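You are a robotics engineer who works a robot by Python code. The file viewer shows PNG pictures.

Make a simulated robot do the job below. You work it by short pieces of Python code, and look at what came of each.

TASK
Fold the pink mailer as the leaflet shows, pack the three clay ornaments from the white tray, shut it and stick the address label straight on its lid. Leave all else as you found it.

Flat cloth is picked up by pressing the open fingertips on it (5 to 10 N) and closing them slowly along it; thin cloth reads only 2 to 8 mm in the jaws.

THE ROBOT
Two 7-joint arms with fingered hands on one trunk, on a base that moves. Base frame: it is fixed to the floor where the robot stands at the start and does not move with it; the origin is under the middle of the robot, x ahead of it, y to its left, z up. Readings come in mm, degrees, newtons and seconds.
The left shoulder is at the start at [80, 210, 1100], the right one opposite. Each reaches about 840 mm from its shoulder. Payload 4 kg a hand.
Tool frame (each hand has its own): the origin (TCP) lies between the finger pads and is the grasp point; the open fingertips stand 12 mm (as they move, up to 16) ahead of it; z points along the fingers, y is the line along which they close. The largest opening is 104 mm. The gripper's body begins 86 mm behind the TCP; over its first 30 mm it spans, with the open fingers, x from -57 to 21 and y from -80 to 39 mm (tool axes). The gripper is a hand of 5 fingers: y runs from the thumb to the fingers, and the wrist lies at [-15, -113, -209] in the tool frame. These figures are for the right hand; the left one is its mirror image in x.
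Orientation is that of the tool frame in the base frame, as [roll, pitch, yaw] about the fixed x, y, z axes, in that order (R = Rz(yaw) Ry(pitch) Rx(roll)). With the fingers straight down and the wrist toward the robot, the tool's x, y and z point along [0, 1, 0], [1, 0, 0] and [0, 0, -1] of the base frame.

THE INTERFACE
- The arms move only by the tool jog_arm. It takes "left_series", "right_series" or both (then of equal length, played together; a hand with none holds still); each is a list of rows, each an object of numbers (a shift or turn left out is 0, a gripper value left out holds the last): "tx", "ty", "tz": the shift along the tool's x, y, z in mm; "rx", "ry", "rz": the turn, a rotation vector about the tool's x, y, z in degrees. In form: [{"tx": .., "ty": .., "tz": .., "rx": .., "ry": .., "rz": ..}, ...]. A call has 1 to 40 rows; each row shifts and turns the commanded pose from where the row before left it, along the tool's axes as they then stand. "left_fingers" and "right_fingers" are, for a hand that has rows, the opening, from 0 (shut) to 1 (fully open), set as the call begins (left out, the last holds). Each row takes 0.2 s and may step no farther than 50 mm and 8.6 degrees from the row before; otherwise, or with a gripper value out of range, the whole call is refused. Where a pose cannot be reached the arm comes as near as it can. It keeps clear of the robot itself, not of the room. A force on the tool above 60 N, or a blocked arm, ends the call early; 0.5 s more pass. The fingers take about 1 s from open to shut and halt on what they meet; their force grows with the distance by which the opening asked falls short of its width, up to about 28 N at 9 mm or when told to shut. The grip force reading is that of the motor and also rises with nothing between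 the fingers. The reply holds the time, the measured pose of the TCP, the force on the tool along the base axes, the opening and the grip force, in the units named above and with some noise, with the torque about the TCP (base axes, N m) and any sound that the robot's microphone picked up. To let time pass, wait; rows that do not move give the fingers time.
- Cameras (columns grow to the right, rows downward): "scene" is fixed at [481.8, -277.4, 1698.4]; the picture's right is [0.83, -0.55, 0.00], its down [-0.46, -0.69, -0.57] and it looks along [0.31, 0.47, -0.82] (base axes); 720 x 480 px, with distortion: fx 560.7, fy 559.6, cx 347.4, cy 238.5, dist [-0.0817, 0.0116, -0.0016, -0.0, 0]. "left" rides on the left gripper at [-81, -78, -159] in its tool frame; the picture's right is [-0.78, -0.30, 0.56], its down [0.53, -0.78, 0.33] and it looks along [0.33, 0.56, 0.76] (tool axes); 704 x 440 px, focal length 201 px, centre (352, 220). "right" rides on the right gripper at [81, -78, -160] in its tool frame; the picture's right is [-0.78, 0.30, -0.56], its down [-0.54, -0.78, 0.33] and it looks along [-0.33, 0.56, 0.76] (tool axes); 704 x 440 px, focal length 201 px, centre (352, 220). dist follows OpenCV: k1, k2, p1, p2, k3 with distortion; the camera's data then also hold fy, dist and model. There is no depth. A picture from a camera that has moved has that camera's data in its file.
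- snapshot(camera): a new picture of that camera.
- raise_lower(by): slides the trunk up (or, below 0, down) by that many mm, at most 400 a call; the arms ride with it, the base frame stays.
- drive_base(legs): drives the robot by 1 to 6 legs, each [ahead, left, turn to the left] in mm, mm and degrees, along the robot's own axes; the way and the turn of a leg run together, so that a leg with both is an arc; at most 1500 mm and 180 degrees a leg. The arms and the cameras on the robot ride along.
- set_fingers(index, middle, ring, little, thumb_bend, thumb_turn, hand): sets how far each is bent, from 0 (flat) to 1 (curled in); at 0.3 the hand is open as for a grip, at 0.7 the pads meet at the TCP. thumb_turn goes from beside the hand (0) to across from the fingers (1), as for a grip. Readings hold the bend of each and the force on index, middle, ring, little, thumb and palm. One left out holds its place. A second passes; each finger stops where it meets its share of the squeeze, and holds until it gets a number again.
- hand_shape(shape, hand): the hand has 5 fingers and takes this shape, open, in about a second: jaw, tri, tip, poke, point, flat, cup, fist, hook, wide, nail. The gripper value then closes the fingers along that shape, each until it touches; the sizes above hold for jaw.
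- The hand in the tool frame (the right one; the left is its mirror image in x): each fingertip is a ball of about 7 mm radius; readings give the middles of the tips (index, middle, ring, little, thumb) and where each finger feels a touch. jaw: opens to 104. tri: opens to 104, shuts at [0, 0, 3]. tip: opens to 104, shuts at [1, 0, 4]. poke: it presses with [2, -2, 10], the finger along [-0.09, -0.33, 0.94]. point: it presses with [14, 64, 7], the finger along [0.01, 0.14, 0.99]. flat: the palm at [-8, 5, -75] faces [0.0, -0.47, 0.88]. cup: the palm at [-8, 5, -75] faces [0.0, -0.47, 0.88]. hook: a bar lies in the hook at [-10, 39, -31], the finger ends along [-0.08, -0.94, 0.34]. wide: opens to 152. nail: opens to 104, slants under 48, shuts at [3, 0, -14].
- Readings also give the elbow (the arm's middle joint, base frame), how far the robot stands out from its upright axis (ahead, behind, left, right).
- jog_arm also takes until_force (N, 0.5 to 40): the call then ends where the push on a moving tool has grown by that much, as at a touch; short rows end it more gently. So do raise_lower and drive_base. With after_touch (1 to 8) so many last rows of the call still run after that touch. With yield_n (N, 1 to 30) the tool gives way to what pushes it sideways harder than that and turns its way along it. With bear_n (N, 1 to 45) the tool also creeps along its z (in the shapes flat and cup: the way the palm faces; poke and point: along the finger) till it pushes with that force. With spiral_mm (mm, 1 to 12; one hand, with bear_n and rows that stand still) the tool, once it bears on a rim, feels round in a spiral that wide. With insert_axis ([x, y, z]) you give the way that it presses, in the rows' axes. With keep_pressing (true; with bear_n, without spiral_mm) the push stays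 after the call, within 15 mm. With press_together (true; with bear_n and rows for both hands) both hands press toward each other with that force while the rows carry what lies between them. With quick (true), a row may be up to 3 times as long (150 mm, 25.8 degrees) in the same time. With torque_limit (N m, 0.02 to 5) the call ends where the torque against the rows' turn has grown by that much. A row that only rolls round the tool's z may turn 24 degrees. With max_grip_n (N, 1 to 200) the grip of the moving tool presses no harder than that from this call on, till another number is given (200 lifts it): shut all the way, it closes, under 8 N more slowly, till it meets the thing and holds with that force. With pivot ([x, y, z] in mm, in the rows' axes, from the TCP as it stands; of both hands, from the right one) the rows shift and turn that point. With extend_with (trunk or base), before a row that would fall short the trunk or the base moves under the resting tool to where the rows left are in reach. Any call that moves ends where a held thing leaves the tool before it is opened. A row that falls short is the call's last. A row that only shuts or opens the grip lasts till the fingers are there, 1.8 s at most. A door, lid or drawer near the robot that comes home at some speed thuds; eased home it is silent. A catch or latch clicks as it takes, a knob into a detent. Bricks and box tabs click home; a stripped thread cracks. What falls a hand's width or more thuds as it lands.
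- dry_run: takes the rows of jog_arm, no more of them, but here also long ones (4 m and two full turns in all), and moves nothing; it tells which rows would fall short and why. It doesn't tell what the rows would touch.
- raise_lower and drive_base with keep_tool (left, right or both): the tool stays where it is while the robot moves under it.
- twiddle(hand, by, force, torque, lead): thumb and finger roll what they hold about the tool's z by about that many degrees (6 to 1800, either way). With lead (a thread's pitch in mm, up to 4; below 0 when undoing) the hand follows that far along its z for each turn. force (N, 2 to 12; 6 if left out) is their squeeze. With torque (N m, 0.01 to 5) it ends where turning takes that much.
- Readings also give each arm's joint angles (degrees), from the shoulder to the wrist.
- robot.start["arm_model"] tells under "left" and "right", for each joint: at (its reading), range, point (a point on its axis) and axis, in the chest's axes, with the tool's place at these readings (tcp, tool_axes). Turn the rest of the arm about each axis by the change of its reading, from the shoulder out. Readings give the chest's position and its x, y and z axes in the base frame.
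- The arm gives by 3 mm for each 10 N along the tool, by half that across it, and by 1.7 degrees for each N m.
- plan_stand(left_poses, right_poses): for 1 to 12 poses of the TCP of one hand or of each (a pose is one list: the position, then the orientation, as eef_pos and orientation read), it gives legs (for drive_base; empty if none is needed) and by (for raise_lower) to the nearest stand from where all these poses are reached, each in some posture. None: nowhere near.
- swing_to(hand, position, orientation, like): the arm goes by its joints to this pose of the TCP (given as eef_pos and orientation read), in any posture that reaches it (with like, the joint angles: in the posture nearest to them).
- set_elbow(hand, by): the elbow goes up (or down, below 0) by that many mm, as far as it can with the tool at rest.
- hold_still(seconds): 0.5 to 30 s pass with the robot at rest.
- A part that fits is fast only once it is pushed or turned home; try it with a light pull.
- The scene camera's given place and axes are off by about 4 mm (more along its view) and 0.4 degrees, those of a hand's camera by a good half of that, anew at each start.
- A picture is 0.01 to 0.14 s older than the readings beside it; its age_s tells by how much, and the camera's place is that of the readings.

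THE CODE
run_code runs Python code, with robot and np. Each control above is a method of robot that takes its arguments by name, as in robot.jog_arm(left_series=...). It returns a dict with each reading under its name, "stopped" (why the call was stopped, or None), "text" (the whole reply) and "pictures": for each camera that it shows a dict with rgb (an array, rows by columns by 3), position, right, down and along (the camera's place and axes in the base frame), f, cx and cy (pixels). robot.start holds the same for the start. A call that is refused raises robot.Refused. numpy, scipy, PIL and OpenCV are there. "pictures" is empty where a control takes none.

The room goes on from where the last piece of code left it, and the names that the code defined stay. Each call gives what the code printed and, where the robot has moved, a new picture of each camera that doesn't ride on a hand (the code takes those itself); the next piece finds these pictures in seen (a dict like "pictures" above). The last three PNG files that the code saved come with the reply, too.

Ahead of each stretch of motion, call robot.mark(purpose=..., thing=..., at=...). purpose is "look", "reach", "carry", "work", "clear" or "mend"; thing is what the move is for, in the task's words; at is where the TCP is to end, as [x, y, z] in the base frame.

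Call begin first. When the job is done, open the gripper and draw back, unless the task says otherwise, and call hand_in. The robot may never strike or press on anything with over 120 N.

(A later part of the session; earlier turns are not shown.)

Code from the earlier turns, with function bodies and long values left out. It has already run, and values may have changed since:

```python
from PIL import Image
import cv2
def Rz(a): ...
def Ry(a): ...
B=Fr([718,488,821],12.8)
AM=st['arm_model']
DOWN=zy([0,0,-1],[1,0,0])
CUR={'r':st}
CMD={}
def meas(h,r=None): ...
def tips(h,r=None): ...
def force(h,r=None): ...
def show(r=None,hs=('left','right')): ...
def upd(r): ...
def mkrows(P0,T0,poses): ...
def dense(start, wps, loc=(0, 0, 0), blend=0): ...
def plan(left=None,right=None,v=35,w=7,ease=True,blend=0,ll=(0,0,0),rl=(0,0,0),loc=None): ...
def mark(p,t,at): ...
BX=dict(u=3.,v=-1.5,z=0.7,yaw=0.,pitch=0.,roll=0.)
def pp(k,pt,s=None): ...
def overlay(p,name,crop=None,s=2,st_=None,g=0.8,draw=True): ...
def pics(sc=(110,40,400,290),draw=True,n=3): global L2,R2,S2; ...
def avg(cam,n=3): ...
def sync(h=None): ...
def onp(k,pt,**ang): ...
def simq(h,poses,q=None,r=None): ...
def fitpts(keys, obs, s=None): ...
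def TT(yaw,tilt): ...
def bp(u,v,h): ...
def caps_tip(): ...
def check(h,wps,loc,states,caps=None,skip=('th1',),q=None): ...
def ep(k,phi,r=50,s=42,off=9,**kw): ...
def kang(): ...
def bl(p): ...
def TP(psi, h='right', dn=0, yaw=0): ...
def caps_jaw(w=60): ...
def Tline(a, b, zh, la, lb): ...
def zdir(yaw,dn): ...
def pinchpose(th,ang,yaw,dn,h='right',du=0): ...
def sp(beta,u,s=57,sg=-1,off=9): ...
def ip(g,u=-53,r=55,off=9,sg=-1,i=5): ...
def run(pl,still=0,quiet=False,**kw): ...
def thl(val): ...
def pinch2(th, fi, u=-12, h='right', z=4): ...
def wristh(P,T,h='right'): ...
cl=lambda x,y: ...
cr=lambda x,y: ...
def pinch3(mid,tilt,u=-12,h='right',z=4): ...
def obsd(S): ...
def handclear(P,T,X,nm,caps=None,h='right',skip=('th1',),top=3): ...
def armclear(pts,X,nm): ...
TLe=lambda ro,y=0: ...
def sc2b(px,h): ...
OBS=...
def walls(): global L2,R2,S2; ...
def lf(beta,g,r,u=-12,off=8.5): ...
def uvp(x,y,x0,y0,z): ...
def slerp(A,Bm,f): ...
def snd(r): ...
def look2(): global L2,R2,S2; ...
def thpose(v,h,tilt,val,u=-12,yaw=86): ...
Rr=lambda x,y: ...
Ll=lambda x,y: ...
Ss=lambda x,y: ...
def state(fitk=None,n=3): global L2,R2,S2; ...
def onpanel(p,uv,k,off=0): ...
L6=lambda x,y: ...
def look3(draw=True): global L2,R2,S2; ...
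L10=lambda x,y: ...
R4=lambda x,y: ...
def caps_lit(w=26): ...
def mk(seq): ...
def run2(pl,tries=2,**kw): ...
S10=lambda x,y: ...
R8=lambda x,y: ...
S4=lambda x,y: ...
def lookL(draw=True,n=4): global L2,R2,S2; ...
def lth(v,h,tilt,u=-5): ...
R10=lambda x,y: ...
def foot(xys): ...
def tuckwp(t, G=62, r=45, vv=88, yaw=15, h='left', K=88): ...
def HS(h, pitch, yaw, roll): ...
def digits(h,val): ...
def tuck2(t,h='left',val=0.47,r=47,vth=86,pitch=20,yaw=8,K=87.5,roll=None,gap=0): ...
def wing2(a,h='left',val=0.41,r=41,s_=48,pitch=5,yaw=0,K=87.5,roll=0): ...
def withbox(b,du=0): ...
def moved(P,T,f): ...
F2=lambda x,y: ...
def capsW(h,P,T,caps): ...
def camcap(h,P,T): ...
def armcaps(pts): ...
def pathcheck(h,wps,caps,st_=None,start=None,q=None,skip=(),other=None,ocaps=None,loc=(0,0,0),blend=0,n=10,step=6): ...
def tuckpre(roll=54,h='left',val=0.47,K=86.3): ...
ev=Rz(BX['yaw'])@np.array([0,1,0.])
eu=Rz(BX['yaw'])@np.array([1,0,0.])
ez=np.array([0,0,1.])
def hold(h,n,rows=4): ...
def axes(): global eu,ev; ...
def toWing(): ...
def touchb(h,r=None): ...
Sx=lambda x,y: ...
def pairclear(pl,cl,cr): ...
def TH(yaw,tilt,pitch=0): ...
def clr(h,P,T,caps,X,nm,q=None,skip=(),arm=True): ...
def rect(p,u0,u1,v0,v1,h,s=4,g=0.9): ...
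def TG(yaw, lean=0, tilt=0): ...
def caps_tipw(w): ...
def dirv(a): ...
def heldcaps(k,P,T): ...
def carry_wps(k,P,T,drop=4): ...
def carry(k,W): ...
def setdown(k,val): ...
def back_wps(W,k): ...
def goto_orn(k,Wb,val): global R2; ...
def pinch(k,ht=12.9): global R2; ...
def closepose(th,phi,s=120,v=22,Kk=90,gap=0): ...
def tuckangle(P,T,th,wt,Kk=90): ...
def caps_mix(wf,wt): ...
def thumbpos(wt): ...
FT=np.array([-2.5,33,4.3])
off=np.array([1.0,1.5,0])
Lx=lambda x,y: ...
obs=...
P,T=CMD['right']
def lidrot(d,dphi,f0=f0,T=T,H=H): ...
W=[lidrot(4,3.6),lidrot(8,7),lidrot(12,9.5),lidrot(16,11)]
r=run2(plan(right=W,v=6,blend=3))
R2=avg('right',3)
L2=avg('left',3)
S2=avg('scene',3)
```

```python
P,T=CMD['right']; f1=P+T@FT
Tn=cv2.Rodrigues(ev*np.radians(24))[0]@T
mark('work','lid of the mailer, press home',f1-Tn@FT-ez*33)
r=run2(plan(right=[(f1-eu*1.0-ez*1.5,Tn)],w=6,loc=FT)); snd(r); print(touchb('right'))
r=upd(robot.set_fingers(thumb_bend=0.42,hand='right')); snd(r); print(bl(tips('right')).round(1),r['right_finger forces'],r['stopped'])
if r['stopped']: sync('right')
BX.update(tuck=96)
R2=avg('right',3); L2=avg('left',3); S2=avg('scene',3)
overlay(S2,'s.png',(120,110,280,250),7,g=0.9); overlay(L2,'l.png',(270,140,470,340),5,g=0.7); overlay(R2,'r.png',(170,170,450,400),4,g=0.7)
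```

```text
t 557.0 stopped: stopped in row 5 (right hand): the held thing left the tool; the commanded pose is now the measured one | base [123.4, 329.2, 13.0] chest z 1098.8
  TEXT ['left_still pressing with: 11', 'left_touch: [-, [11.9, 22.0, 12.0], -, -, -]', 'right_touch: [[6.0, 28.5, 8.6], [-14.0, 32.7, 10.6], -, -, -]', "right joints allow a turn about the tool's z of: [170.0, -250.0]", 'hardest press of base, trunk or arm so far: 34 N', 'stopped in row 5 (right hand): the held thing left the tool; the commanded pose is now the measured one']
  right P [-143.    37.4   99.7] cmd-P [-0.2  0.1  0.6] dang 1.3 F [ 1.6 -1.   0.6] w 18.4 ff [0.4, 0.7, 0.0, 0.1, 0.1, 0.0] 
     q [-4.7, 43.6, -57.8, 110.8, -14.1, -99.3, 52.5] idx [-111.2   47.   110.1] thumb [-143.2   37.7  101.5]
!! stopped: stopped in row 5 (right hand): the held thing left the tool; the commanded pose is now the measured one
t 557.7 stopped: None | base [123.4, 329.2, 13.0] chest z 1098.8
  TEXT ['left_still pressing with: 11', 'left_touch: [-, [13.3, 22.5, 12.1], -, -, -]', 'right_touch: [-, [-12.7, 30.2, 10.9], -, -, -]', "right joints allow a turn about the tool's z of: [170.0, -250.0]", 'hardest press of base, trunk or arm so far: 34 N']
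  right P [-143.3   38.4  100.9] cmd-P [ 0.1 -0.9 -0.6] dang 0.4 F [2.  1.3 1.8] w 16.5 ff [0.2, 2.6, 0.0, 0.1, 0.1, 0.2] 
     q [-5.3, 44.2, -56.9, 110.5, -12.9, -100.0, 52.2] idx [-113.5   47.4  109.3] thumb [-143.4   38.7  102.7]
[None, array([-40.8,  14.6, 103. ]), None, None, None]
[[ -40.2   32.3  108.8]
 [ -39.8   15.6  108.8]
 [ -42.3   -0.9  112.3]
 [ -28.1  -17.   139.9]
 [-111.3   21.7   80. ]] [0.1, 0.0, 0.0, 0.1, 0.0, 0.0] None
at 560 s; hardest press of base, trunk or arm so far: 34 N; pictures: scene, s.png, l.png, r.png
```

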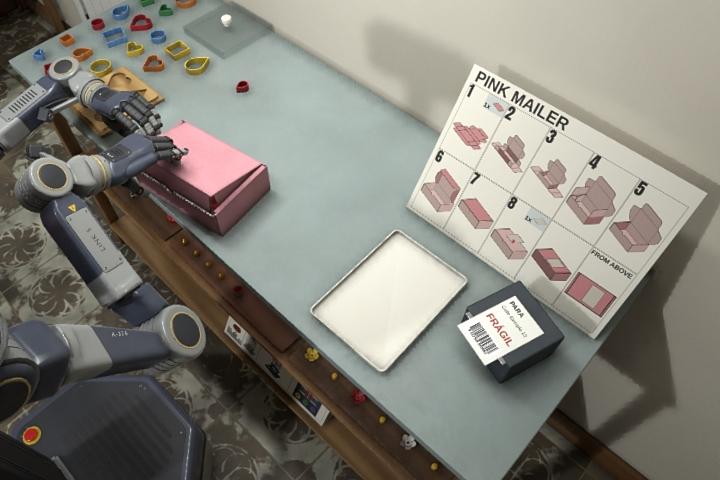

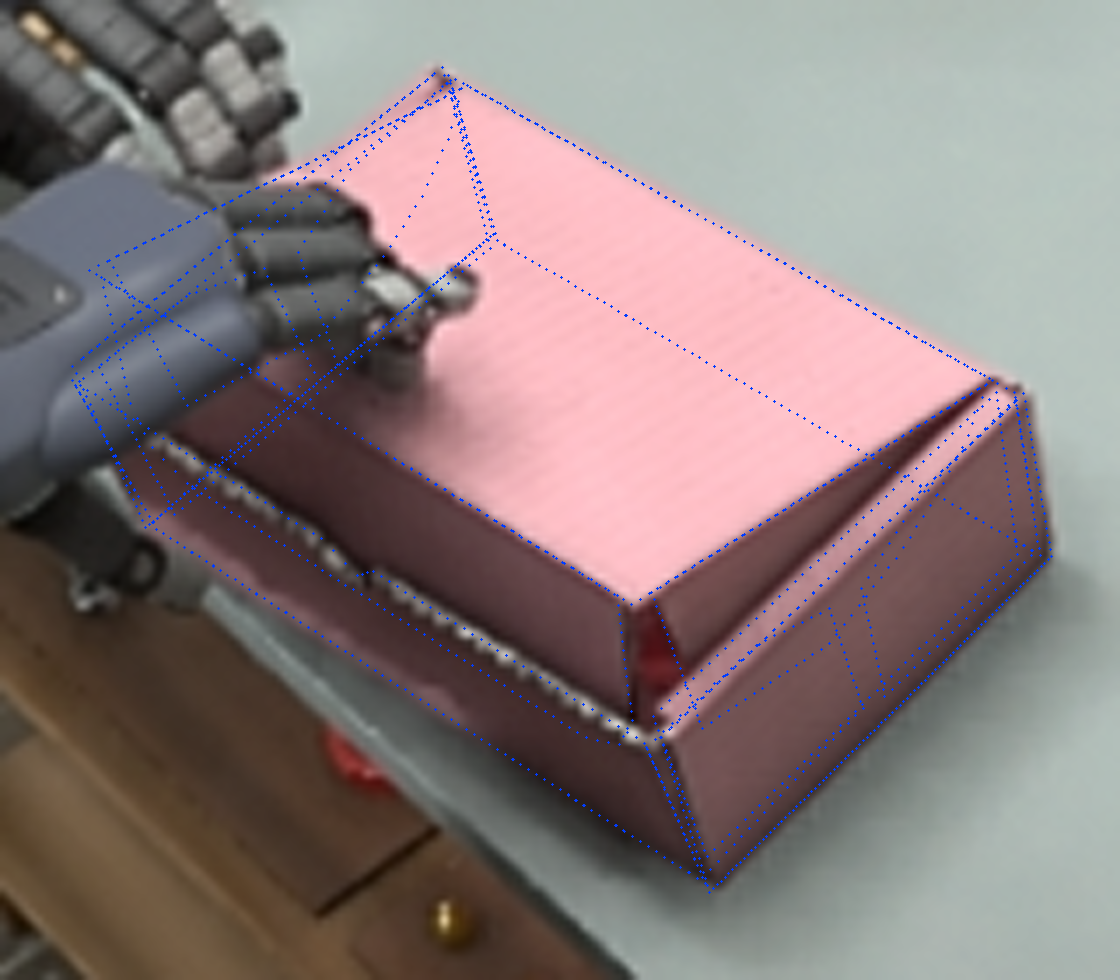

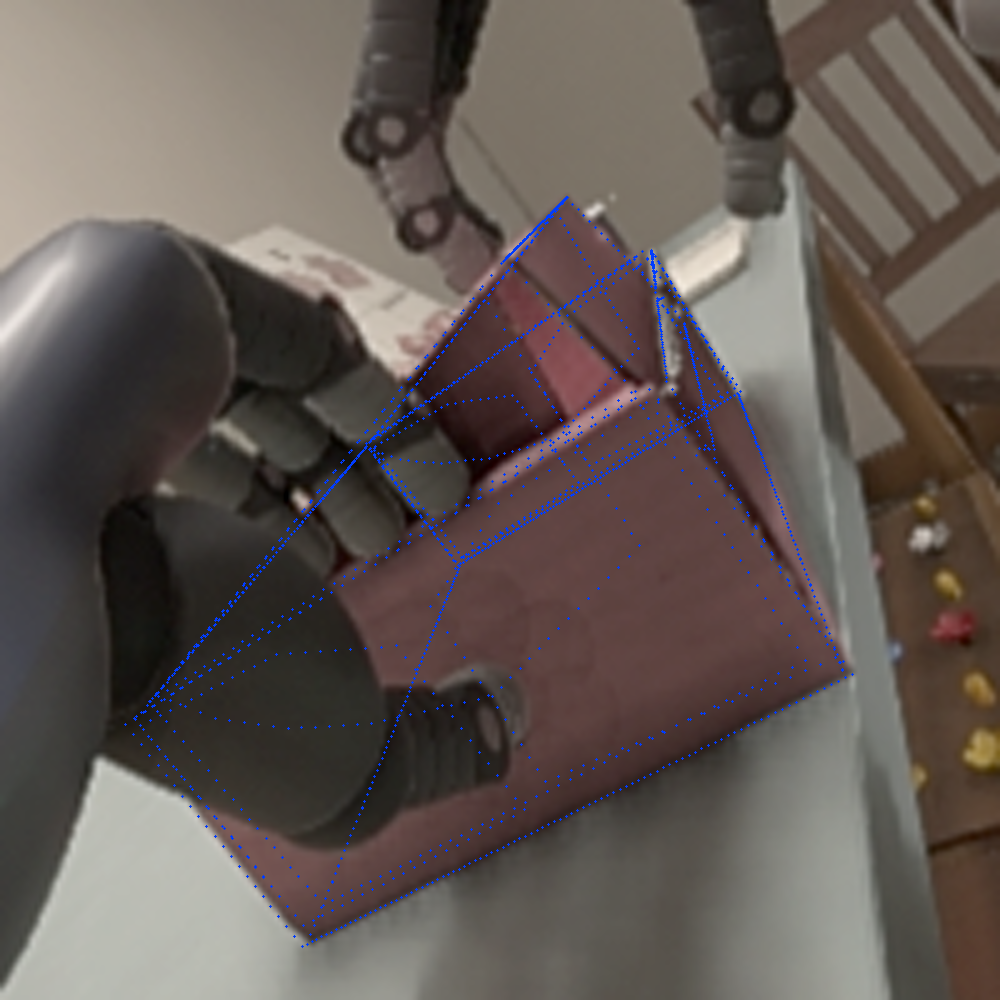

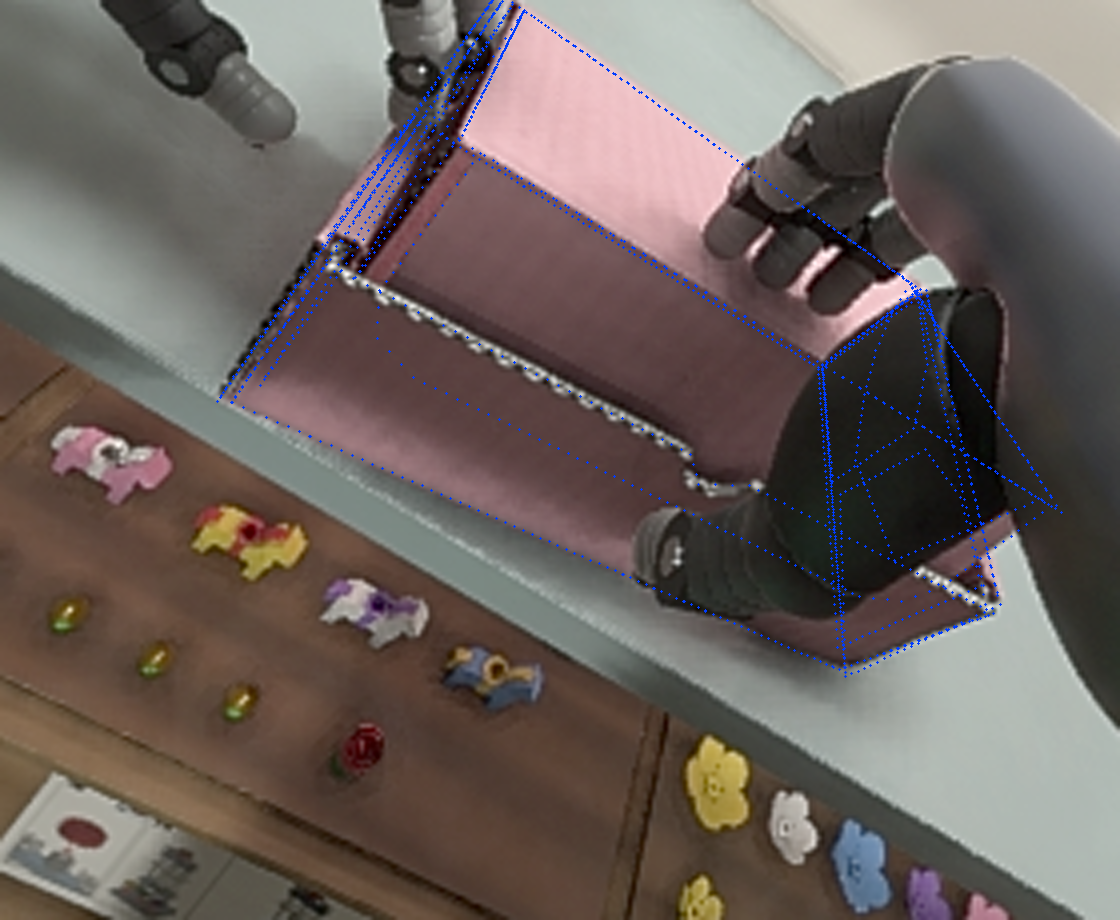

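```python
P,T=CMD['right']; f1=P+T@FT; H=pp('lid',[(140.5,0)])[0]
def lidarc(d): return (H+cv2.Rodrigues(-ev*np.radians(d))[0]@(f1-H)-T@FT,T)
W=[lidarc(d) for d in (4,8,12,16,18.5)]
print([bl(w[0]+T@FT).round(1) for w in W])
r=run(plan(right=W,v=3.2,ease=False),until_force=8); snd(r)
print(bl(tips('right')).round(1),touchb('right'),force('left'))
BX.update(lid=91,tuck=91)
R2=avg('right',3); L2=avg('left',3); S2=avg('scene',3)
overlay(S2,'s.png',(120,110,280,250),7,g=0.9,draw=False); overlay(L2,'l.png',(270,140,470,340),5,g=0.7,draw=False); overlay(R2,'r.png',(170,130,450,380),4,g=0.7,draw=False)
```

```text
[array([-43.1,  23.9, 101.3]), array([-45. ,  23.9,  93.2]), array([-46.3,  23.9,  84.9]), array([-47.1,  23.9,  76.6]), array([-47.2,  23.9,  71.4])]
t 562.6 stopped: None | base [123.4, 329.2, 13.0] chest z 1098.1
  TEXT ['left_still pressing with: 11', 'left_touch: [-, [12.3, 21.0, 11.8], -, -, -]', 'right_touch: [-, [-10.3, 34.0, 11.7], -, -, -]', "right joints allow a turn about the tool's z of: [170.0, -250.0]", 'hardest press of base, trunk or arm so far: 34 N']
  right P [-150.1   36.6   64.8] cmd-P [ 0.4 -0.  -2.4] dang 0.8 F [ 0.3 -0.5  5.9] w 61.8 ff [0.0, 5.6, 0.1, 0.0, 0.0, 0.0] 
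     q [-2.4, 37.4, -61.3, 110.2, -18.3, -94.8, 54.1] idx [-120.7   46.    74.4] thumb [-188.    25.6   45.3]
[[ -49.1   32.2   74.4]
 [ -46.1   14.9   74.9]
 [ -50.    -0.9   78.2]
 [ -36.1  -17.   105.9]
 [-118.7   21.7   45.3]] [None, array([-44.1,  16.1,  67.9]), None, None, None] [ 1.5  1.3 10.4]
at 563 s; hardest press of base, trunk or arm so far: 34 N; pictures: scene, s.png, l.png, r.png
```

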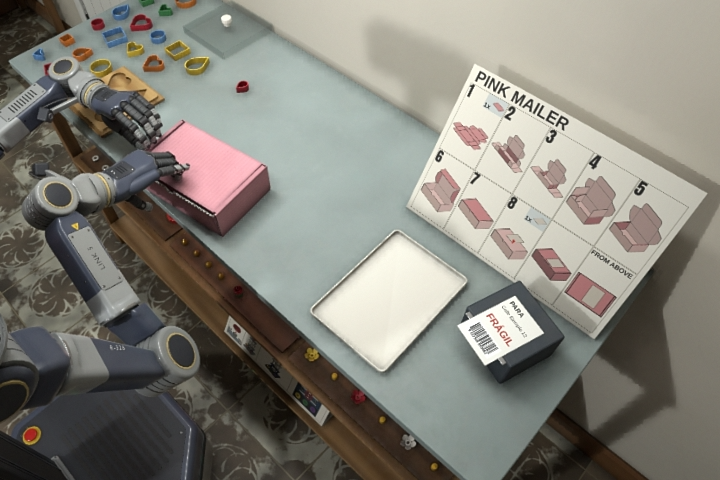

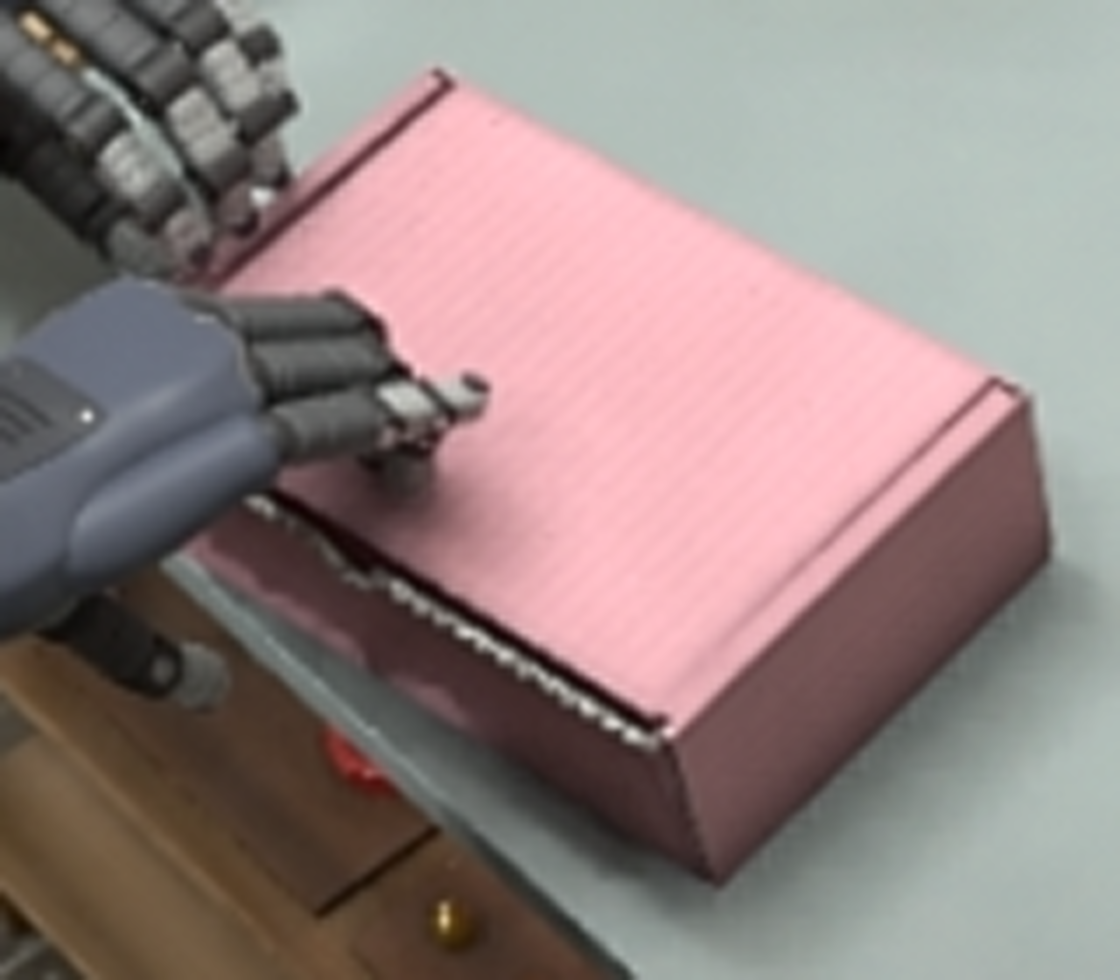

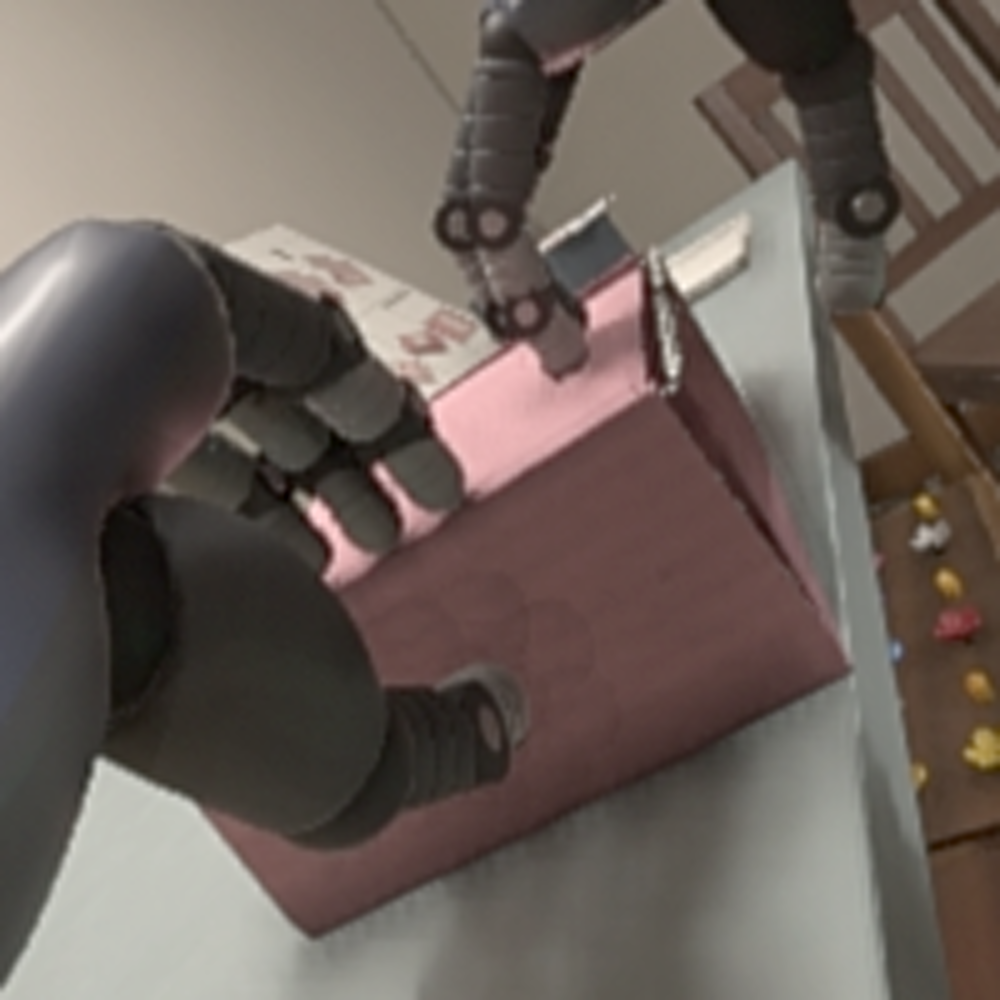

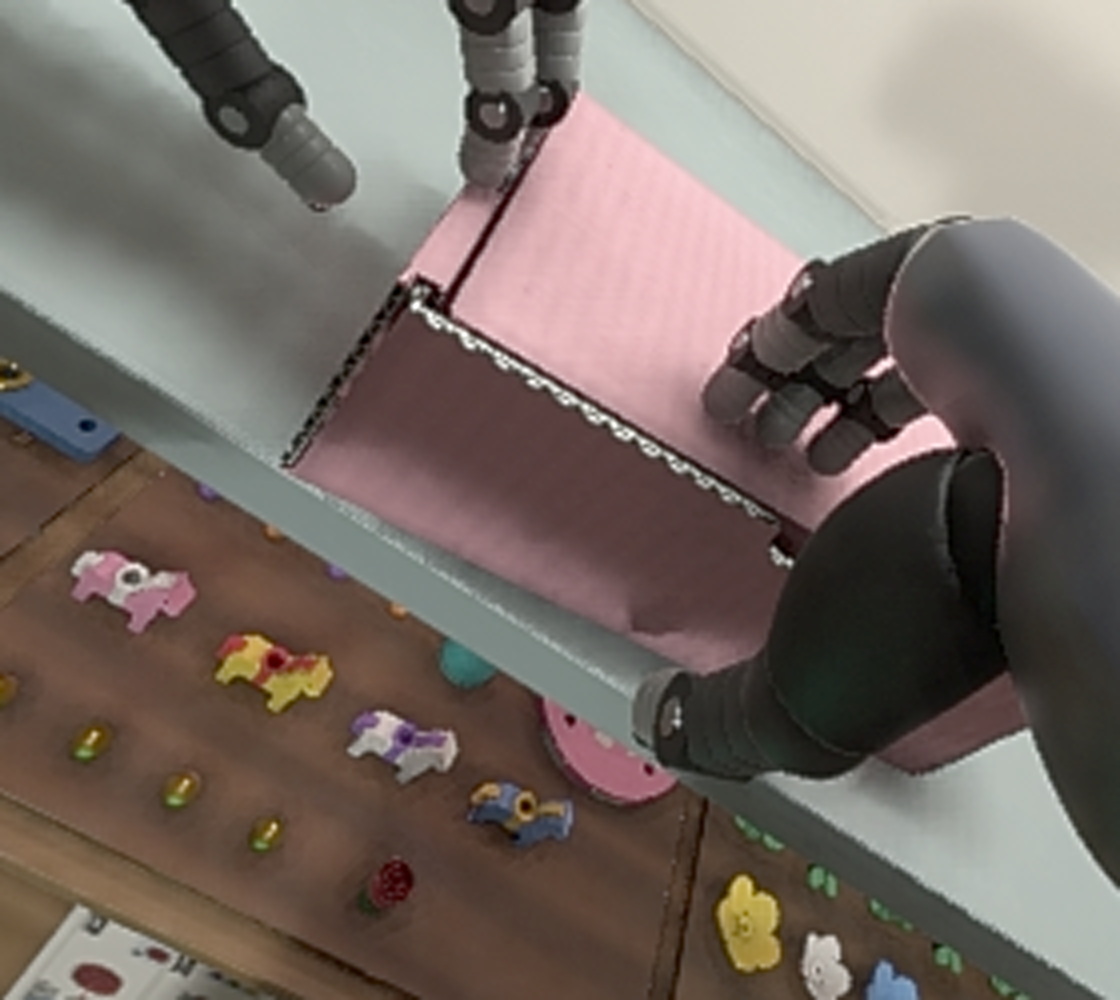

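```python
print(AM['right']['range'])
LW=np.array([(841.9,-49,893.2),(833.7,-125.9,892.9),(946,-137.5,896.4),(954.5,-61.1,896.1)]); LB=np.array([B.l(p) for p in LW]); print(LB.round(1))
S2=avg('scene',8)
a=rect(S2,-50,170,-710,-510,73.5,4,g=1)
for p in LB: cv2.circle(a,(int((-510-p[1])*4),int((170-p[0])*4)),4,(255,0,0),1)
Image.fromarray(a).save('a.png')
def TU(yaw,dn=0,psi=-90): # palm up, table frame
    c,s=np.cos(np.radians(psi)),np.sin(np.radians(psi)); return Rz(yaw)@Ry(dn)@np.array([[0,s,c],[0,-c,s],[1,0,0]]).T
ln=(LB[0]+LB[1])/2; lf=(LB[2]+LB[3])/2; ld=(lf-ln)/np.linalg.norm(lf-ln); lyaw=np.degrees(np.arctan2(ld[1],ld[0])); print(ln,ld,lyaw,np.degrees(np.arcsin(ld[2])))
Tg=TU(lyaw,-1.5); Pg=ln+ld*9
P,T=CMD['right']
W=[(P+ez*40,T),(np.array([-110,-90,170.]),slerp(T,TU(0,35,20),0.5)),(np.array([-70,-250,175.]),TU(-5,35,20)),(np.array([-60,-420,150.]),TU(-12,20,-40)),(Pg-ld*70+ez*22,TU(lyaw,4,-85)),(Pg-ld*40,Tg),(Pg,Tg)]
OBS[2]=('disp',(15,-690,0),(150,-533,70))
q=pathcheck('right',W,caps_tipw(25),blend=20,n=20,ocaps=caps_jaw(23)); qlab=q
Tp=TU(BX['yaw'],17); Pp=bp(58-104*np.cos(np.radians(17)),-21,71+104*np.sin(np.radians(17)))
W2=[(Pg-ld*25+ez*25,Tg),(np.array([-60,-420,140.]),TU(-12,5)),(np.array([-110,-150,140.]),TU(3,12)),(Pp+ez*25,Tp),(Pp,Tp)]
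print('carry'); q=pathcheck('right',W2,caps_tipw(8),start=(Pg,Tg),q=q,blend=20,n=12,ocaps=caps_jaw(23))
```

```text
[[-107.0, 107.0], [-66.0, 124.0], [-147.0, 147.0], [2.0, 147.0], [-164.0, 164.0], [-115.0, 115.0], [-172.0, 172.0]]
[[   1.8 -551.1   72.2]
 [ -23.2 -624.3   71.9]
 [  83.8 -660.5   75.4]
 [ 109.  -587.9   75.1]]
[ -10.7 -587.7   72.1] [ 0.9 -0.3  0. ] -18.815636645986327 1.6210601230607278
[-150.   37.   62.] [ -2.  38. -61. 110. -17. -95.  54.] e0 ix1-lid -5
[-148.   32.  100.] [  -5.   43.  -57.  111.  -14. -100.   53.] e0 th1-F 19
[-138.    0.  122.] [  -2.   42.  -55.  115.  -19. -102.   57.] e0 th1-F 30
[-127.  -36.  141.] [   0.   40.  -54.  118.  -25. -103.   62.] e0 th1-F 46
[-116.  -71.  160.] [   3.   39.  -52.  120.  -29. -104.   67.] e0 th1-F 65
[-105. -109.  171.] [   5.   38.  -50.  120.  -34. -104.   73.] e0 th1-rR 75
[ -95. -150.  172.] [   8.   35.  -49.  120.  -39. -102.   80.] e0 th1-oR 83
[ -85. -190.  173.] [  11.   34.  -46.  119.  -43. -101.   87.] e0 th1-rR 106
[ -75. -231.  174.] [  12.   34.  -43.  116.  -45. -101.   94.] e0 th3-oR 137
[ -67. -300.  168.] [  15.   33.  -33.  114.  -41. -101.  111.] e0 cur-tray 134
[ -65. -337.  162.] [  16.   33.  -26.  113.  -37. -101.  119.] e0 cur-tray 121
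[ -63. -373.  157.] [  17.   35.  -20.  111.  -32. -102.  128.] e0 cur-tray 111
[ -61. -410.  151.] [  18.   37.  -13.  108.  -26. -101.  136.] e0 cur-tray 103
[ -61. -442.  141.] [ 20.  36.  -6. 107. -20. -98. 141.] e0 cur-tray 92
[ -63. -476.  128.] [ 23.  35.  -0. 105. -12. -94. 145.] e0 cur-tray 79
[ -65. -509.  115.] [ 25.  34.   6. 102.  -5. -89. 148.] e0 ix2-tray 67
[ -67. -542.  102.] [ 28.  34.  11.  98.   3. -85. 151.] e0 cur-tray 56
[ -61. -569.   87.] [ 30.  34.  16.  93.  10. -79. 152.] e0 kn-tray 38
[ -33. -580.   73.] [ 29.  35.  17.  86.  14. -70. 152.] e0 kn-tray 19
[  -2. -591.   72.] [ 29.  40.  17.  78.  13. -66. 152.] e0 ix1-disp 2
carry
[  -2. -591.   72.] [ 29.  40.  17.  78.  13. -66. 152.] e0 ix1-disp 7
[ -31. -559.  103.] [ 28.  37.  16.  90.  12. -77. 155.] e0 ix1-disp 42
[ -43. -502.  118.] [ 23.  35.  14.  99.  10. -85. 160.] e0 ix3-tray 66
[ -55. -446.  133.] [ 19.  34.  12. 107.   7. -93. 165.] e0 ix3-tray 84
[ -65. -393.  140.] [ 14.  33.   9. 113.   5. -99. 170.] e0 ix3-tray 92
[ -75. -340.  140.] [   6.   32.   10.  118.    1. -104.  172.] e0 ix3-tray 93
[ -85. -287.  140.] [  -9.   32.   16.  121.   -6. -107.  172.] e0 ix3-tray 101
[-103. -187.  140.] [ -37.   35.   27.  123.  -21. -110.  172.] e0 cur-oR 73
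[-109. -134.  138.] [ -51.   39.   33.  120.  -30. -108.  172.] e0 cur-oR 53
[-108.  -81.  133.] [ -65.   45.   41.  114.  -39. -103.  172.] e0 ix2-F 41
[-106.  -27.  128.] [-75.  53.  49. 107. -48. -96. 172.] e0 ix2-F 35
[-105.   -6.  101.] [-82.  55.  59. 104. -52. -87. 172.] e0 ix2-F 9
at 563 s; hardest press of base, trunk or arm so far: 34 N; pictures: a.png
```

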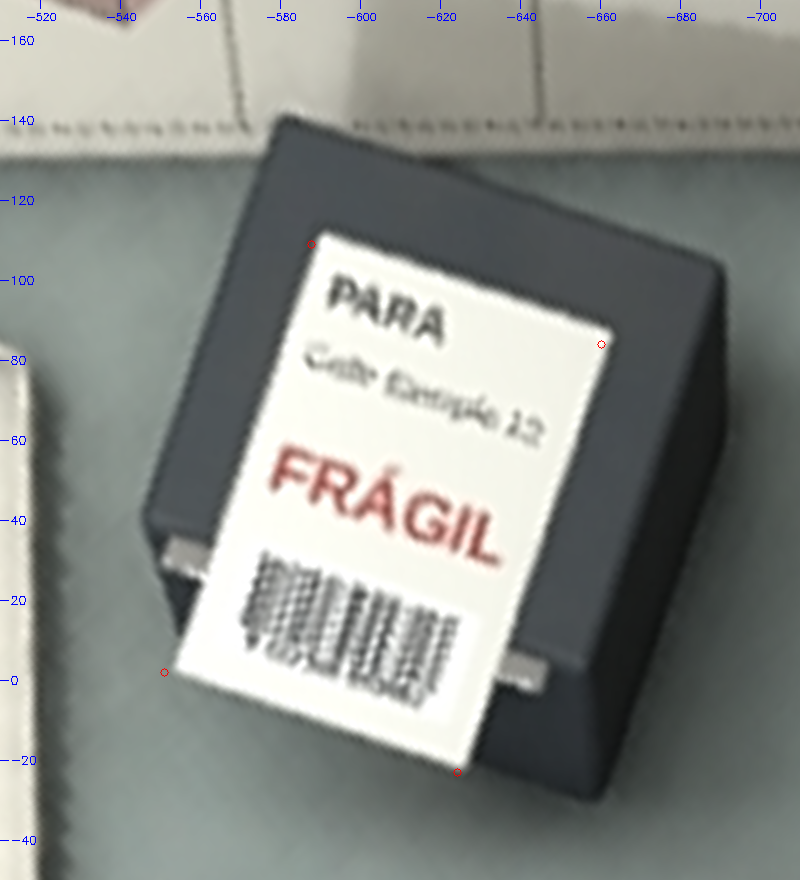

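```python
def dryw(h,wps,start=None):
    D=dense(start or CMD[h],wps,(0,0,0),10); idx=np.linspace(0,len(D)-1,41).astype(int)[1:]
    print(robot.dry_run(**{h+'_series':mkrows(*CMD[h],[D[i] for i in idx])})['text'][:900])
print('palm up'); dryw('right',W+W2)
res=simq('right',dense(CMD['right'],W+W2,(0,0,0),10)[::15]); print('elbow',res[-1][2][3].round(0),'wrist',res[-1][2][5].round(0))
def TD(yaw,tilt): return Rz(yaw)@Ry(-tilt)@DOWN
for tl in (62,68,74):
    Tg2=TD(lyaw,tl); print('tilt',tl)
    W3=[(P+ez*40,T),(np.array([-110,-150,150.]),TD(0,45)),(np.array([-70,-430,140.]),TD(-12,tl-5)),(Pg-ld*55+ez*30,Tg2),(Pg-ld*25+ez*8,Tg2),(Pg,Tg2)]
    q=pathcheck('right',W3[-2:],caps_tipw(25),start=W3[-3],q=simq('right',dense(CMD['right'],W3[:-2])[::15])[-1][0],n=3,ocaps=caps_jaw(23),skip=())
    e=simq('right',[(Pg,Tg2)],q)[-1][2]; print('elbow',e[3].round(0),'wrist',e[5].round(0),'cam',(Pg+Tg2@[81,-78,-160]).round(0))
Tp2=TD(BX['yaw'],68); Pp2=bp(58-104*np.cos(np.radians(22)),-21,71+104*np.sin(np.radians(22)))
W4=[(Pg-ld*20+ez*45,TD(lyaw,68)),(np.array([-70,-430,160.]),TD(-10,68)),(np.array([-110,-150,160.]),TD(3,68)),(Pp2+ez*25,Tp2),(Pp2,Tp2)]
q=pathcheck('right',W4,caps_tipw(8),start=(Pg,TD(lyaw,68)),q=q,blend=20,n=8,ocaps=caps_jaw(23))
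e=simq('right',[(Pp2,Tp2)],q)[-1][2]; print('elbow',e[3].round(0),'wrist',e[5].round(0))
dryw('right',W3[:-1]+[(Pg,TD(lyaw,68))]+W4)
```

```text
palm up
every row is in reach
right fingertips at the last pose, as now bent (base frame): [[614.0, 453.0, 890.0], [607.0, 468.0, 887.0], [598.0, 482.0, 890.0], [569.0, 488.0, 873.0], [628.0, 471.0, 962.0]]
elbow [-516.    8.   99.] wrist [-273.  -15.  275.]
tilt 62
[ -40. -578.   90.] [ 92.  42. -74.  82.  38.   5.   2.] e0 ix1-disp 47
[ -21. -584.   78.] [ 87.  43. -72.  76.  39.   8.   2.] e0 ix1-disp 26
[  -2. -591.   72.] [ 82.  45. -70.  70.  39.  10.   2.] e0 ix1-disp 13
elbow [-520. -442.   60.] wrist [-232. -528.   70.] cam [-144. -457.   79.]
tilt 68
[ -40. -578.   90.] [ 92.  43. -79.  78.  44.  16.  -2.] e0 wr-tab 46
[ -21. -584.   78.] [ 87.  44. -77.  72.  45.  19.  -2.] e0 wr-tab 27
[  -2. -591.   72.] [ 82.  46. -76.  66.  46.  22.  -1.] e0 th1-disp 12
elbow [-520. -447.   66.] wrist [-231. -529.   45.] cam [-144. -457.   60.]
tilt 74
[ -40. -578.   90.] [  66.   23.  -28.   74.  142.  -26. -127.] e0 wr-tab 31
[ -21. -584.   78.] [  61.   26.  -24.   67.  147.  -28. -132.] e0 wr-tab 10
[  -2. -591.   72.] [  56.   29.  -20.   61.  150.  -29. -137.] e0 wr-tab -3
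elbow [-465. -346.    7.] wrist [-227. -530.   21.] cam [-142. -457.   41.]
[  -2. -591.   72.] [  63.   31.  -30.   66.  142.  -20. -125.] e0 ix1-disp 7
[ -33. -547.  127.] [  83.   32.  -57.   86.  132.   -8. -104.] e0 th1-disp 61
[ -59. -464.  150.] [ 99.  35. -81. 102. 133.   3. -98.] e0 th3-tray 109
[ -77. -383.  160.] [ 105.   35.  -95.  114.  133.   11. -100.] e0 th3-tray 119
[ -89. -300.  160.] [ 106.   30. -107.  121.  130.   18. -105.] e0 th3-tray 125
[-109. -140.  158.] [  98.   16. -126.  124.  115.   31. -112.] e0 th3-oR 81
[-105.  -58.  144.] [  93.    3. -129.  116.  103.   31. -111.] e0 th3-F 54
[-102.   -5.  110.] [  90.   -2. -131.  106.   87.   32.  -98.] e0 th3-F 20
elbow [-547. -238.  -23.] wrist [-334.  -54.   83.]
every row is in reach
right fingertips at the last pose, as now bent (base frame): [[632.0, 472.0, 958.0], [639.0, 457.0, 961.0], [641.0, 440.0, 961.0], [638.0, 422.0, 990.0], [608.0, 450.0, 889.0]]
at 563 s; hardest press of base, trunk or arm so far: 34 N; pictures: scene
```

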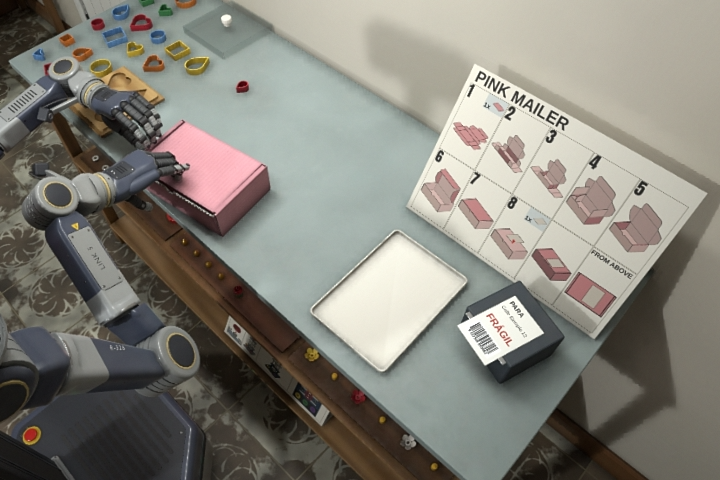

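```python
def TLab(yaw,dn,delta): return Rz(yaw)@Ry(dn)@Rz(delta)@TU(0,0)
for dl in (20,35,50):
    print('delta',dl); Tg=TLab(lyaw,-1.5,dl); zd=Tg[:,2]
    W=[(P+ez*40,T),(np.array([-110,-90,170.]),slerp(T,TU(10,35,20),0.5)),(np.array([-70,-250,175.]),TU(10,35,20)),(np.array([-60,-430,150.]),TU(lyaw+dl,20,-40)),(Pg-zd*65+ez*22,TU(lyaw+dl,4,-85)),(Pg-zd*40,Tg),(Pg,Tg)]
    q=pathcheck('right',W,caps_tipw(25),blend=20,n=6,ocaps=caps_jaw(23))
    Tp=TLab(BX['yaw'],18,dl); Pp=bp(58-104*np.cos(np.radians(18)),-21,71+104*np.sin(np.radians(18)))
    W2=[(Pg-ld*25+ez*25,Tg),(np.array([-60,-420,140.]),TLab(-12,5,dl)),(np.array([-110,-150,140.]),TLab(3,12,dl)),(Pp+ez*25,Tp),(Pp,Tp)]
    q=pathcheck('right',W2,caps_tipw(8),start=(Pg,Tg),q=q,blend=20,n=5,ocaps=caps_jaw(23))
    e=simq('right',[(Pp,Tp)],q)[-1][2]; print('elbow',e[3].round(0),'wrist',e[5].round(0))
```

```text
delta 20
[-150.   37.   62.] [ -2.  38. -61. 110. -17. -95.  54.] e0 ix1-lid -5
[-124.  -46.  146.] [   3.   39.  -52.  120.  -22. -101.   61.] e0 th1-F 51
[ -89. -173.  173.] [ 15.  30. -44. 125. -30. -92.  76.] e0 th1-oR 95
[ -61. -416.  152.] [ 26.  34. -11. 112. -11. -96. 122.] e0 cur-tray 104
[ -65. -540.  111.] [ 36.  39.  11.  94.  17. -91. 127.] e0 cur-tray 64
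[  -2. -591.   72.] [ 37.  46.  19.  67.  29. -78. 126.] e0 ix1-disp 2
[  -2. -591.   72.] [ 37.  46.  19.  67.  29. -78. 126.] e0 ix1-disp 6
[ -46. -485.  123.] [ 30.  39.  17.  94.  27. -96. 140.] e0 ix3-tray 72
[ -71. -358.  140.] [  20.   35.   12.  111.   26. -108.  154.] e0 ix3-tray 92
[-108. -104.  136.] [ -24.   35.   13.  120.    5. -115.  172.] e2 ix2-oR 44
[-105.   -5.  103.] [ -49.   38.   26.  109.   -9. -107.  172.] e0 ix2-F 10
elbow [-427.  -99.   30.] wrist [-252.  -85.  273.]
delta 35
[-150.   37.   62.] [ -2.  38. -61. 110. -17. -95.  54.] e0 ix1-lid -5
[-124.  -46.  146.] [   3.   39.  -52.  120.  -22. -101.   61.] e0 th1-F 51
[ -89. -173.  173.] [ 15.  30. -44. 125. -30. -92.  76.] e0 th1-oR 95
[ -60. -431.  149.] [ 33.  36.  -5. 109.   9. -94. 108.] e0 cur-tray 101
[ -63. -556.  110.] [ 43.  46.  12.  81.  29. -96. 110.] e0 ix1-disp 66
[  -2. -591.   72.] [ 43.  54.  18.  52.  36. -86. 110.] e0 ix1-disp 2
[  -2. -591.   72.] [ 43.  54.  18.  52.  36. -86. 110.] e0 ix1-disp 7
[ -46. -485.  123.] [  36.   46.   17.   82.   37. -104.  127.] e0 ix3-tray 71
[ -71. -358.  140.] [  26.   39.   14.  102.   38. -114.  141.] e0 ix3-tray 91
[-108. -104.  136.] [   2.   35.   -5.  116.   34. -113.  171.] e0 ix2-oR 44
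[-105.   -5.  103.] [ -23.   35.    6.  107.   20. -108.  171.] e0 ix3-F 6
elbow [-390. -172.   19.] wrist [-224. -132.  267.]
delta 50
[-150.   37.   62.] [ -2.  38. -61. 110. -17. -95.  54.] e0 ix1-lid -5
[-124.  -46.  146.] [   3.   39.  -52.  120.  -22. -101.   61.] e0 th1-F 51
[ -89. -173.  173.] [ 15.  30. -44. 125. -30. -92.  76.] e0 th1-oR 95
[ -60. -437.  148.] [ 40.  39.  -2. 102.  26. -95.  93.] e0 cur-tray 99
[ -58. -569.  109.] [  49.   55.   10.   63.   37. -100.   94.] e0 ix1-disp 60
[  -2. -591.   72.] [ 50.  67.  14.  28.  41. -89.  94.] e0 ix1-disp 3
[  -2. -591.   72.] [ 50.  67.  14.  28.  41. -89.  94.] e0 ix1-disp 7
[ -46. -485.  123.] [  41.   53.   15.   67.   43. -110.  114.] e0 ix3-tray 71
[ -71. -358.  140.] [  38.   44.    2.   89.   54. -115.  134.] e0 ix3-tray 90
[-108. -104.  136.] [  16.   38.  -13.  107.   54. -111.  162.] e0 ix2-oR 44
[-105.   -5.  103.] [   4.   38.  -19.  101.   48. -102.  168.] e0 ix3-F 4
elbow [-364. -253.   29.] wrist [-186. -169.  256.]
at 563 s; hardest press of base, trunk or arm so far: 34 N; pictures: none, as the robot has not moved
```

```python
class upchest:
    def __init__(s,dz): s.dz=dz
    def __enter__(s): s.r=CUR['r']; r=dict(s.r); r['chest position']=np.array(r['chest position'])+[0,0,s.dz]; CUR['r']=r
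    def __exit__(s,*a): CUR['r']=s.r
for dz,dl in ((120,10),(120,22),(170,15)):
  with upchest(dz):
    print('dz',dz,'delta',dl); Tg=TLab(lyaw,-1.5,dl); zd=Tg[:,2]
    st0=(P+ez*dz,T)
    W=[(np.array([-70,-250,185.]),TU(5,35,20)),(np.array([-60,-430,150.]),TU(lyaw+dl,20,-40)),(Pg-zd*65+ez*22,TU(lyaw+dl,4,-85)),(Pg-zd*40,Tg),(Pg,Tg)]
    oth=(meas('left')[0]+ez*dz,meas('left')[1])
    q=pathcheck('right',W,caps_tipw(25),start=st0,blend=20,n=4,other=oth)
    Tp=TLab(BX['yaw'],18,dl); Pp=bp(58-104*np.cos(np.radians(18)),-21,71+104*np.sin(np.radians(18)))
    W2=[(Pg-ld*25+ez*25,Tg),(np.array([-60,-420,140.]),TLab(-12,5,dl)),(np.array([-110,-150,140.]),TLab(3,12,dl)),(Pp+ez*25,Tp),(Pp,Tp)]
    q=pathcheck('right',W2,caps_tipw(8),start=(Pg,Tg),q=q,blend=20,n=5,other=oth)
    e=simq('right',[(Pp,Tp)],q)[-1][2]; print('elbow',e[3].round(0),'wrist',e[5].round(0))
    Tl=TT(-65,22); print('left',[ (x[0].round(0),round(x[1])) for x in simq('left',dense(oth,[(bp(35,-15,85),Tl)])[::20])[-1:]])
```

```text
dz 120 delta 10
[-150.   37.  182.] [ -2.  38. -61. 110. -17. -95.  54.] e0 ix2-other ix1 84
[ -98. -148.  184.] [ 28.   8. -60. 118. -45. -71.  80.] e0 th1-oR 94
[ -62. -479.  131.] [ 45.  20. -24.  99.  -4. -72. 147.] e0 cur-tray 82
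[  -2. -591.   72.] [ 50.  34. -11.  61.  40. -50. 137.] e0 ix1-disp 2
[  -2. -591.   72.] [ 50.  34. -11.  61.  40. -50. 137.] e0 ix1-disp 6
[ -46. -485.  123.] [ 49.  22. -14.  92.  29. -68. 151.] e0 ix3-tray 72
[ -71. -358.  140.] [ 41.  13. -20. 109.  21. -78. 163.] e3 ix3-tray 92
[-108. -104.  136.] [-70.  19.  57. 116. -10. -86. 172.] e5 ix2-oR 43
[-105.   -5.  103.] [-83.  33.  65. 102. -24. -79. 172.] e0 ix2-F 11
elbow [-531.  -77.  141.] wrist [-264.  -50.  275.]
left [(array([ 38.,  49., -71.,  77.,  81., -45., -42.]), 0)]
dz 120 delta 22
[-150.   37.  182.] [ -2.  38. -61. 110. -17. -95.  54.] e0 ix2-other ix1 84
[-100. -142.  184.] [ 27.   9. -60. 118. -45. -72.  79.] e0 th1-rR 92
[ -63. -492.  128.] [ 53.  22. -22.  96.  14. -70. 128.] e0 cur-tray 79
[  -2. -591.   72.] [ 52.  40.  -9.  52.  51. -58. 118.] e0 ix1-disp 2
[  -2. -591.   72.] [ 52.  40.  -9.  52.  51. -58. 118.] e0 ix1-disp 6
[ -46. -485.  123.] [ 53.  26. -13.  85.  42. -74. 136.] e0 ix3-tray 72
[ -71. -358.  140.] [ 47.  17. -19. 105.  35. -83. 149.] e0 ix3-tray 92
[-108. -104.  136.] [ -4.  11.  -8. 115.  14. -88. 172.] e2 ix2-oR 44
[-105.   -5.  103.] [-55.  20.  34. 103.   1. -85. 172.] e2 ix2-F 10
elbow [-492. -158.  109.] wrist [-249.  -91.  273.]
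left [(array([ 38.,  49., -71.,  77.,  81., -45., -42.]), 0)]
dz 170 delta 15
[-150.   37.  232.] [ -2.  38. -61. 110. -17. -95.  54.] e0 ix2-other ix1 84
[ -99. -146.  202.] [ 32.   1. -61. 115. -50. -62.  81.] e0 th1-rR 111
[ -62. -483.  130.] [ 55.  17. -31.  94.   2. -61. 140.] e0 cur-tray 81
[  -2. -591.   72.] [ 55.  36. -19.  49.  55. -44. 122.] e0 ix1-disp 2
[  -2. -591.   72.] [ 55.  36. -19.  49.  55. -44. 122.] e0 ix1-disp 6
[ -46. -485.  123.] [ 58.  21. -23.  84.  38. -61. 141.] e0 ix3-tray 72
[ -71. -358.  140.] [ 53.  10. -29. 103.  28. -70. 152.] e0 ix3-tray 92
[-108. -104.  136.] [-43.   5.  28. 111.   3. -77. 172.] e20 ix2-oR 44
[-105.   -5.  103.] [-81.  23.  64.  98. -12. -73. 172.] e11 ix2-F 10
elbow [-533. -124.  167.] wrist [-258.  -68.  275.]
left [(array([ 39.,  43., -70.,  72.,  86., -44., -54.]), 0)]
at 563 s; hardest press of base, trunk or arm so far: 34 N; pictures: none, as the robot has not moved
```

```python
r=upd(robot.hold_still(seconds=2)); print(force('right'),force('left')); snd(r)
mark('clear','lid of the mailer',meas('right')[0]+ez*60)
r=upd(robot.raise_lower(by=60)); sync(); show(r); snd(r)
R2=avg('right',3); L2=avg('left',3); S2=avg('scene',3)
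BX.update(lid=91,tuck=91)
overlay(S2,'s.png',(120,110,280,250),7,g=0.9,draw=False); overlay(L2,'l.png',(270,160,490,380),5,g=0.7,draw=False); overlay(R2,'r.png',(170,130,450,380),4,g=0.7,draw=False)
```

```text
[-1.5 -0.2  4.5] [ 2.3  0.6 10.4]
t 565.9 stopped: None | base [123.4, 329.2, 13.0] chest z 1158.0
  TEXT ['hardest press of base, trunk or arm so far: 34 N']
  left P [-104.9  148.5  117.1] cmd-P [0. 0. 0.] dang 0.0 F [ 0.4  0.6 -0.4] w 30.6 ff [0.0, 0.0, 0.1, 0.0, 0.0, 0.0] 
     q [53.5, 46.7, -54.4, 66.7, 121.2, -87.8, -82.9] idx [-108.   130.6  131.8] thumb [-106.4  162.2   97.2]
  right P [-149.    36.8  122.8] cmd-P [0. 0. 0.] dang 0.0 F [-0.7  0.6  0.4] w 62.2 ff [0.0, 0.0, 0.0, 0.1, 0.0, 0.0] 
     q [-1.9, 37.8, -62.0, 110.0, -17.6, -94.9, 54.7] idx [-117.9   46.8  131.8] thumb [-187.1   25.8  103.7]
at 566 s; hardest press of base, trunk or arm so far: 34 N; pictures: scene, s.png, l.png, r.png
```

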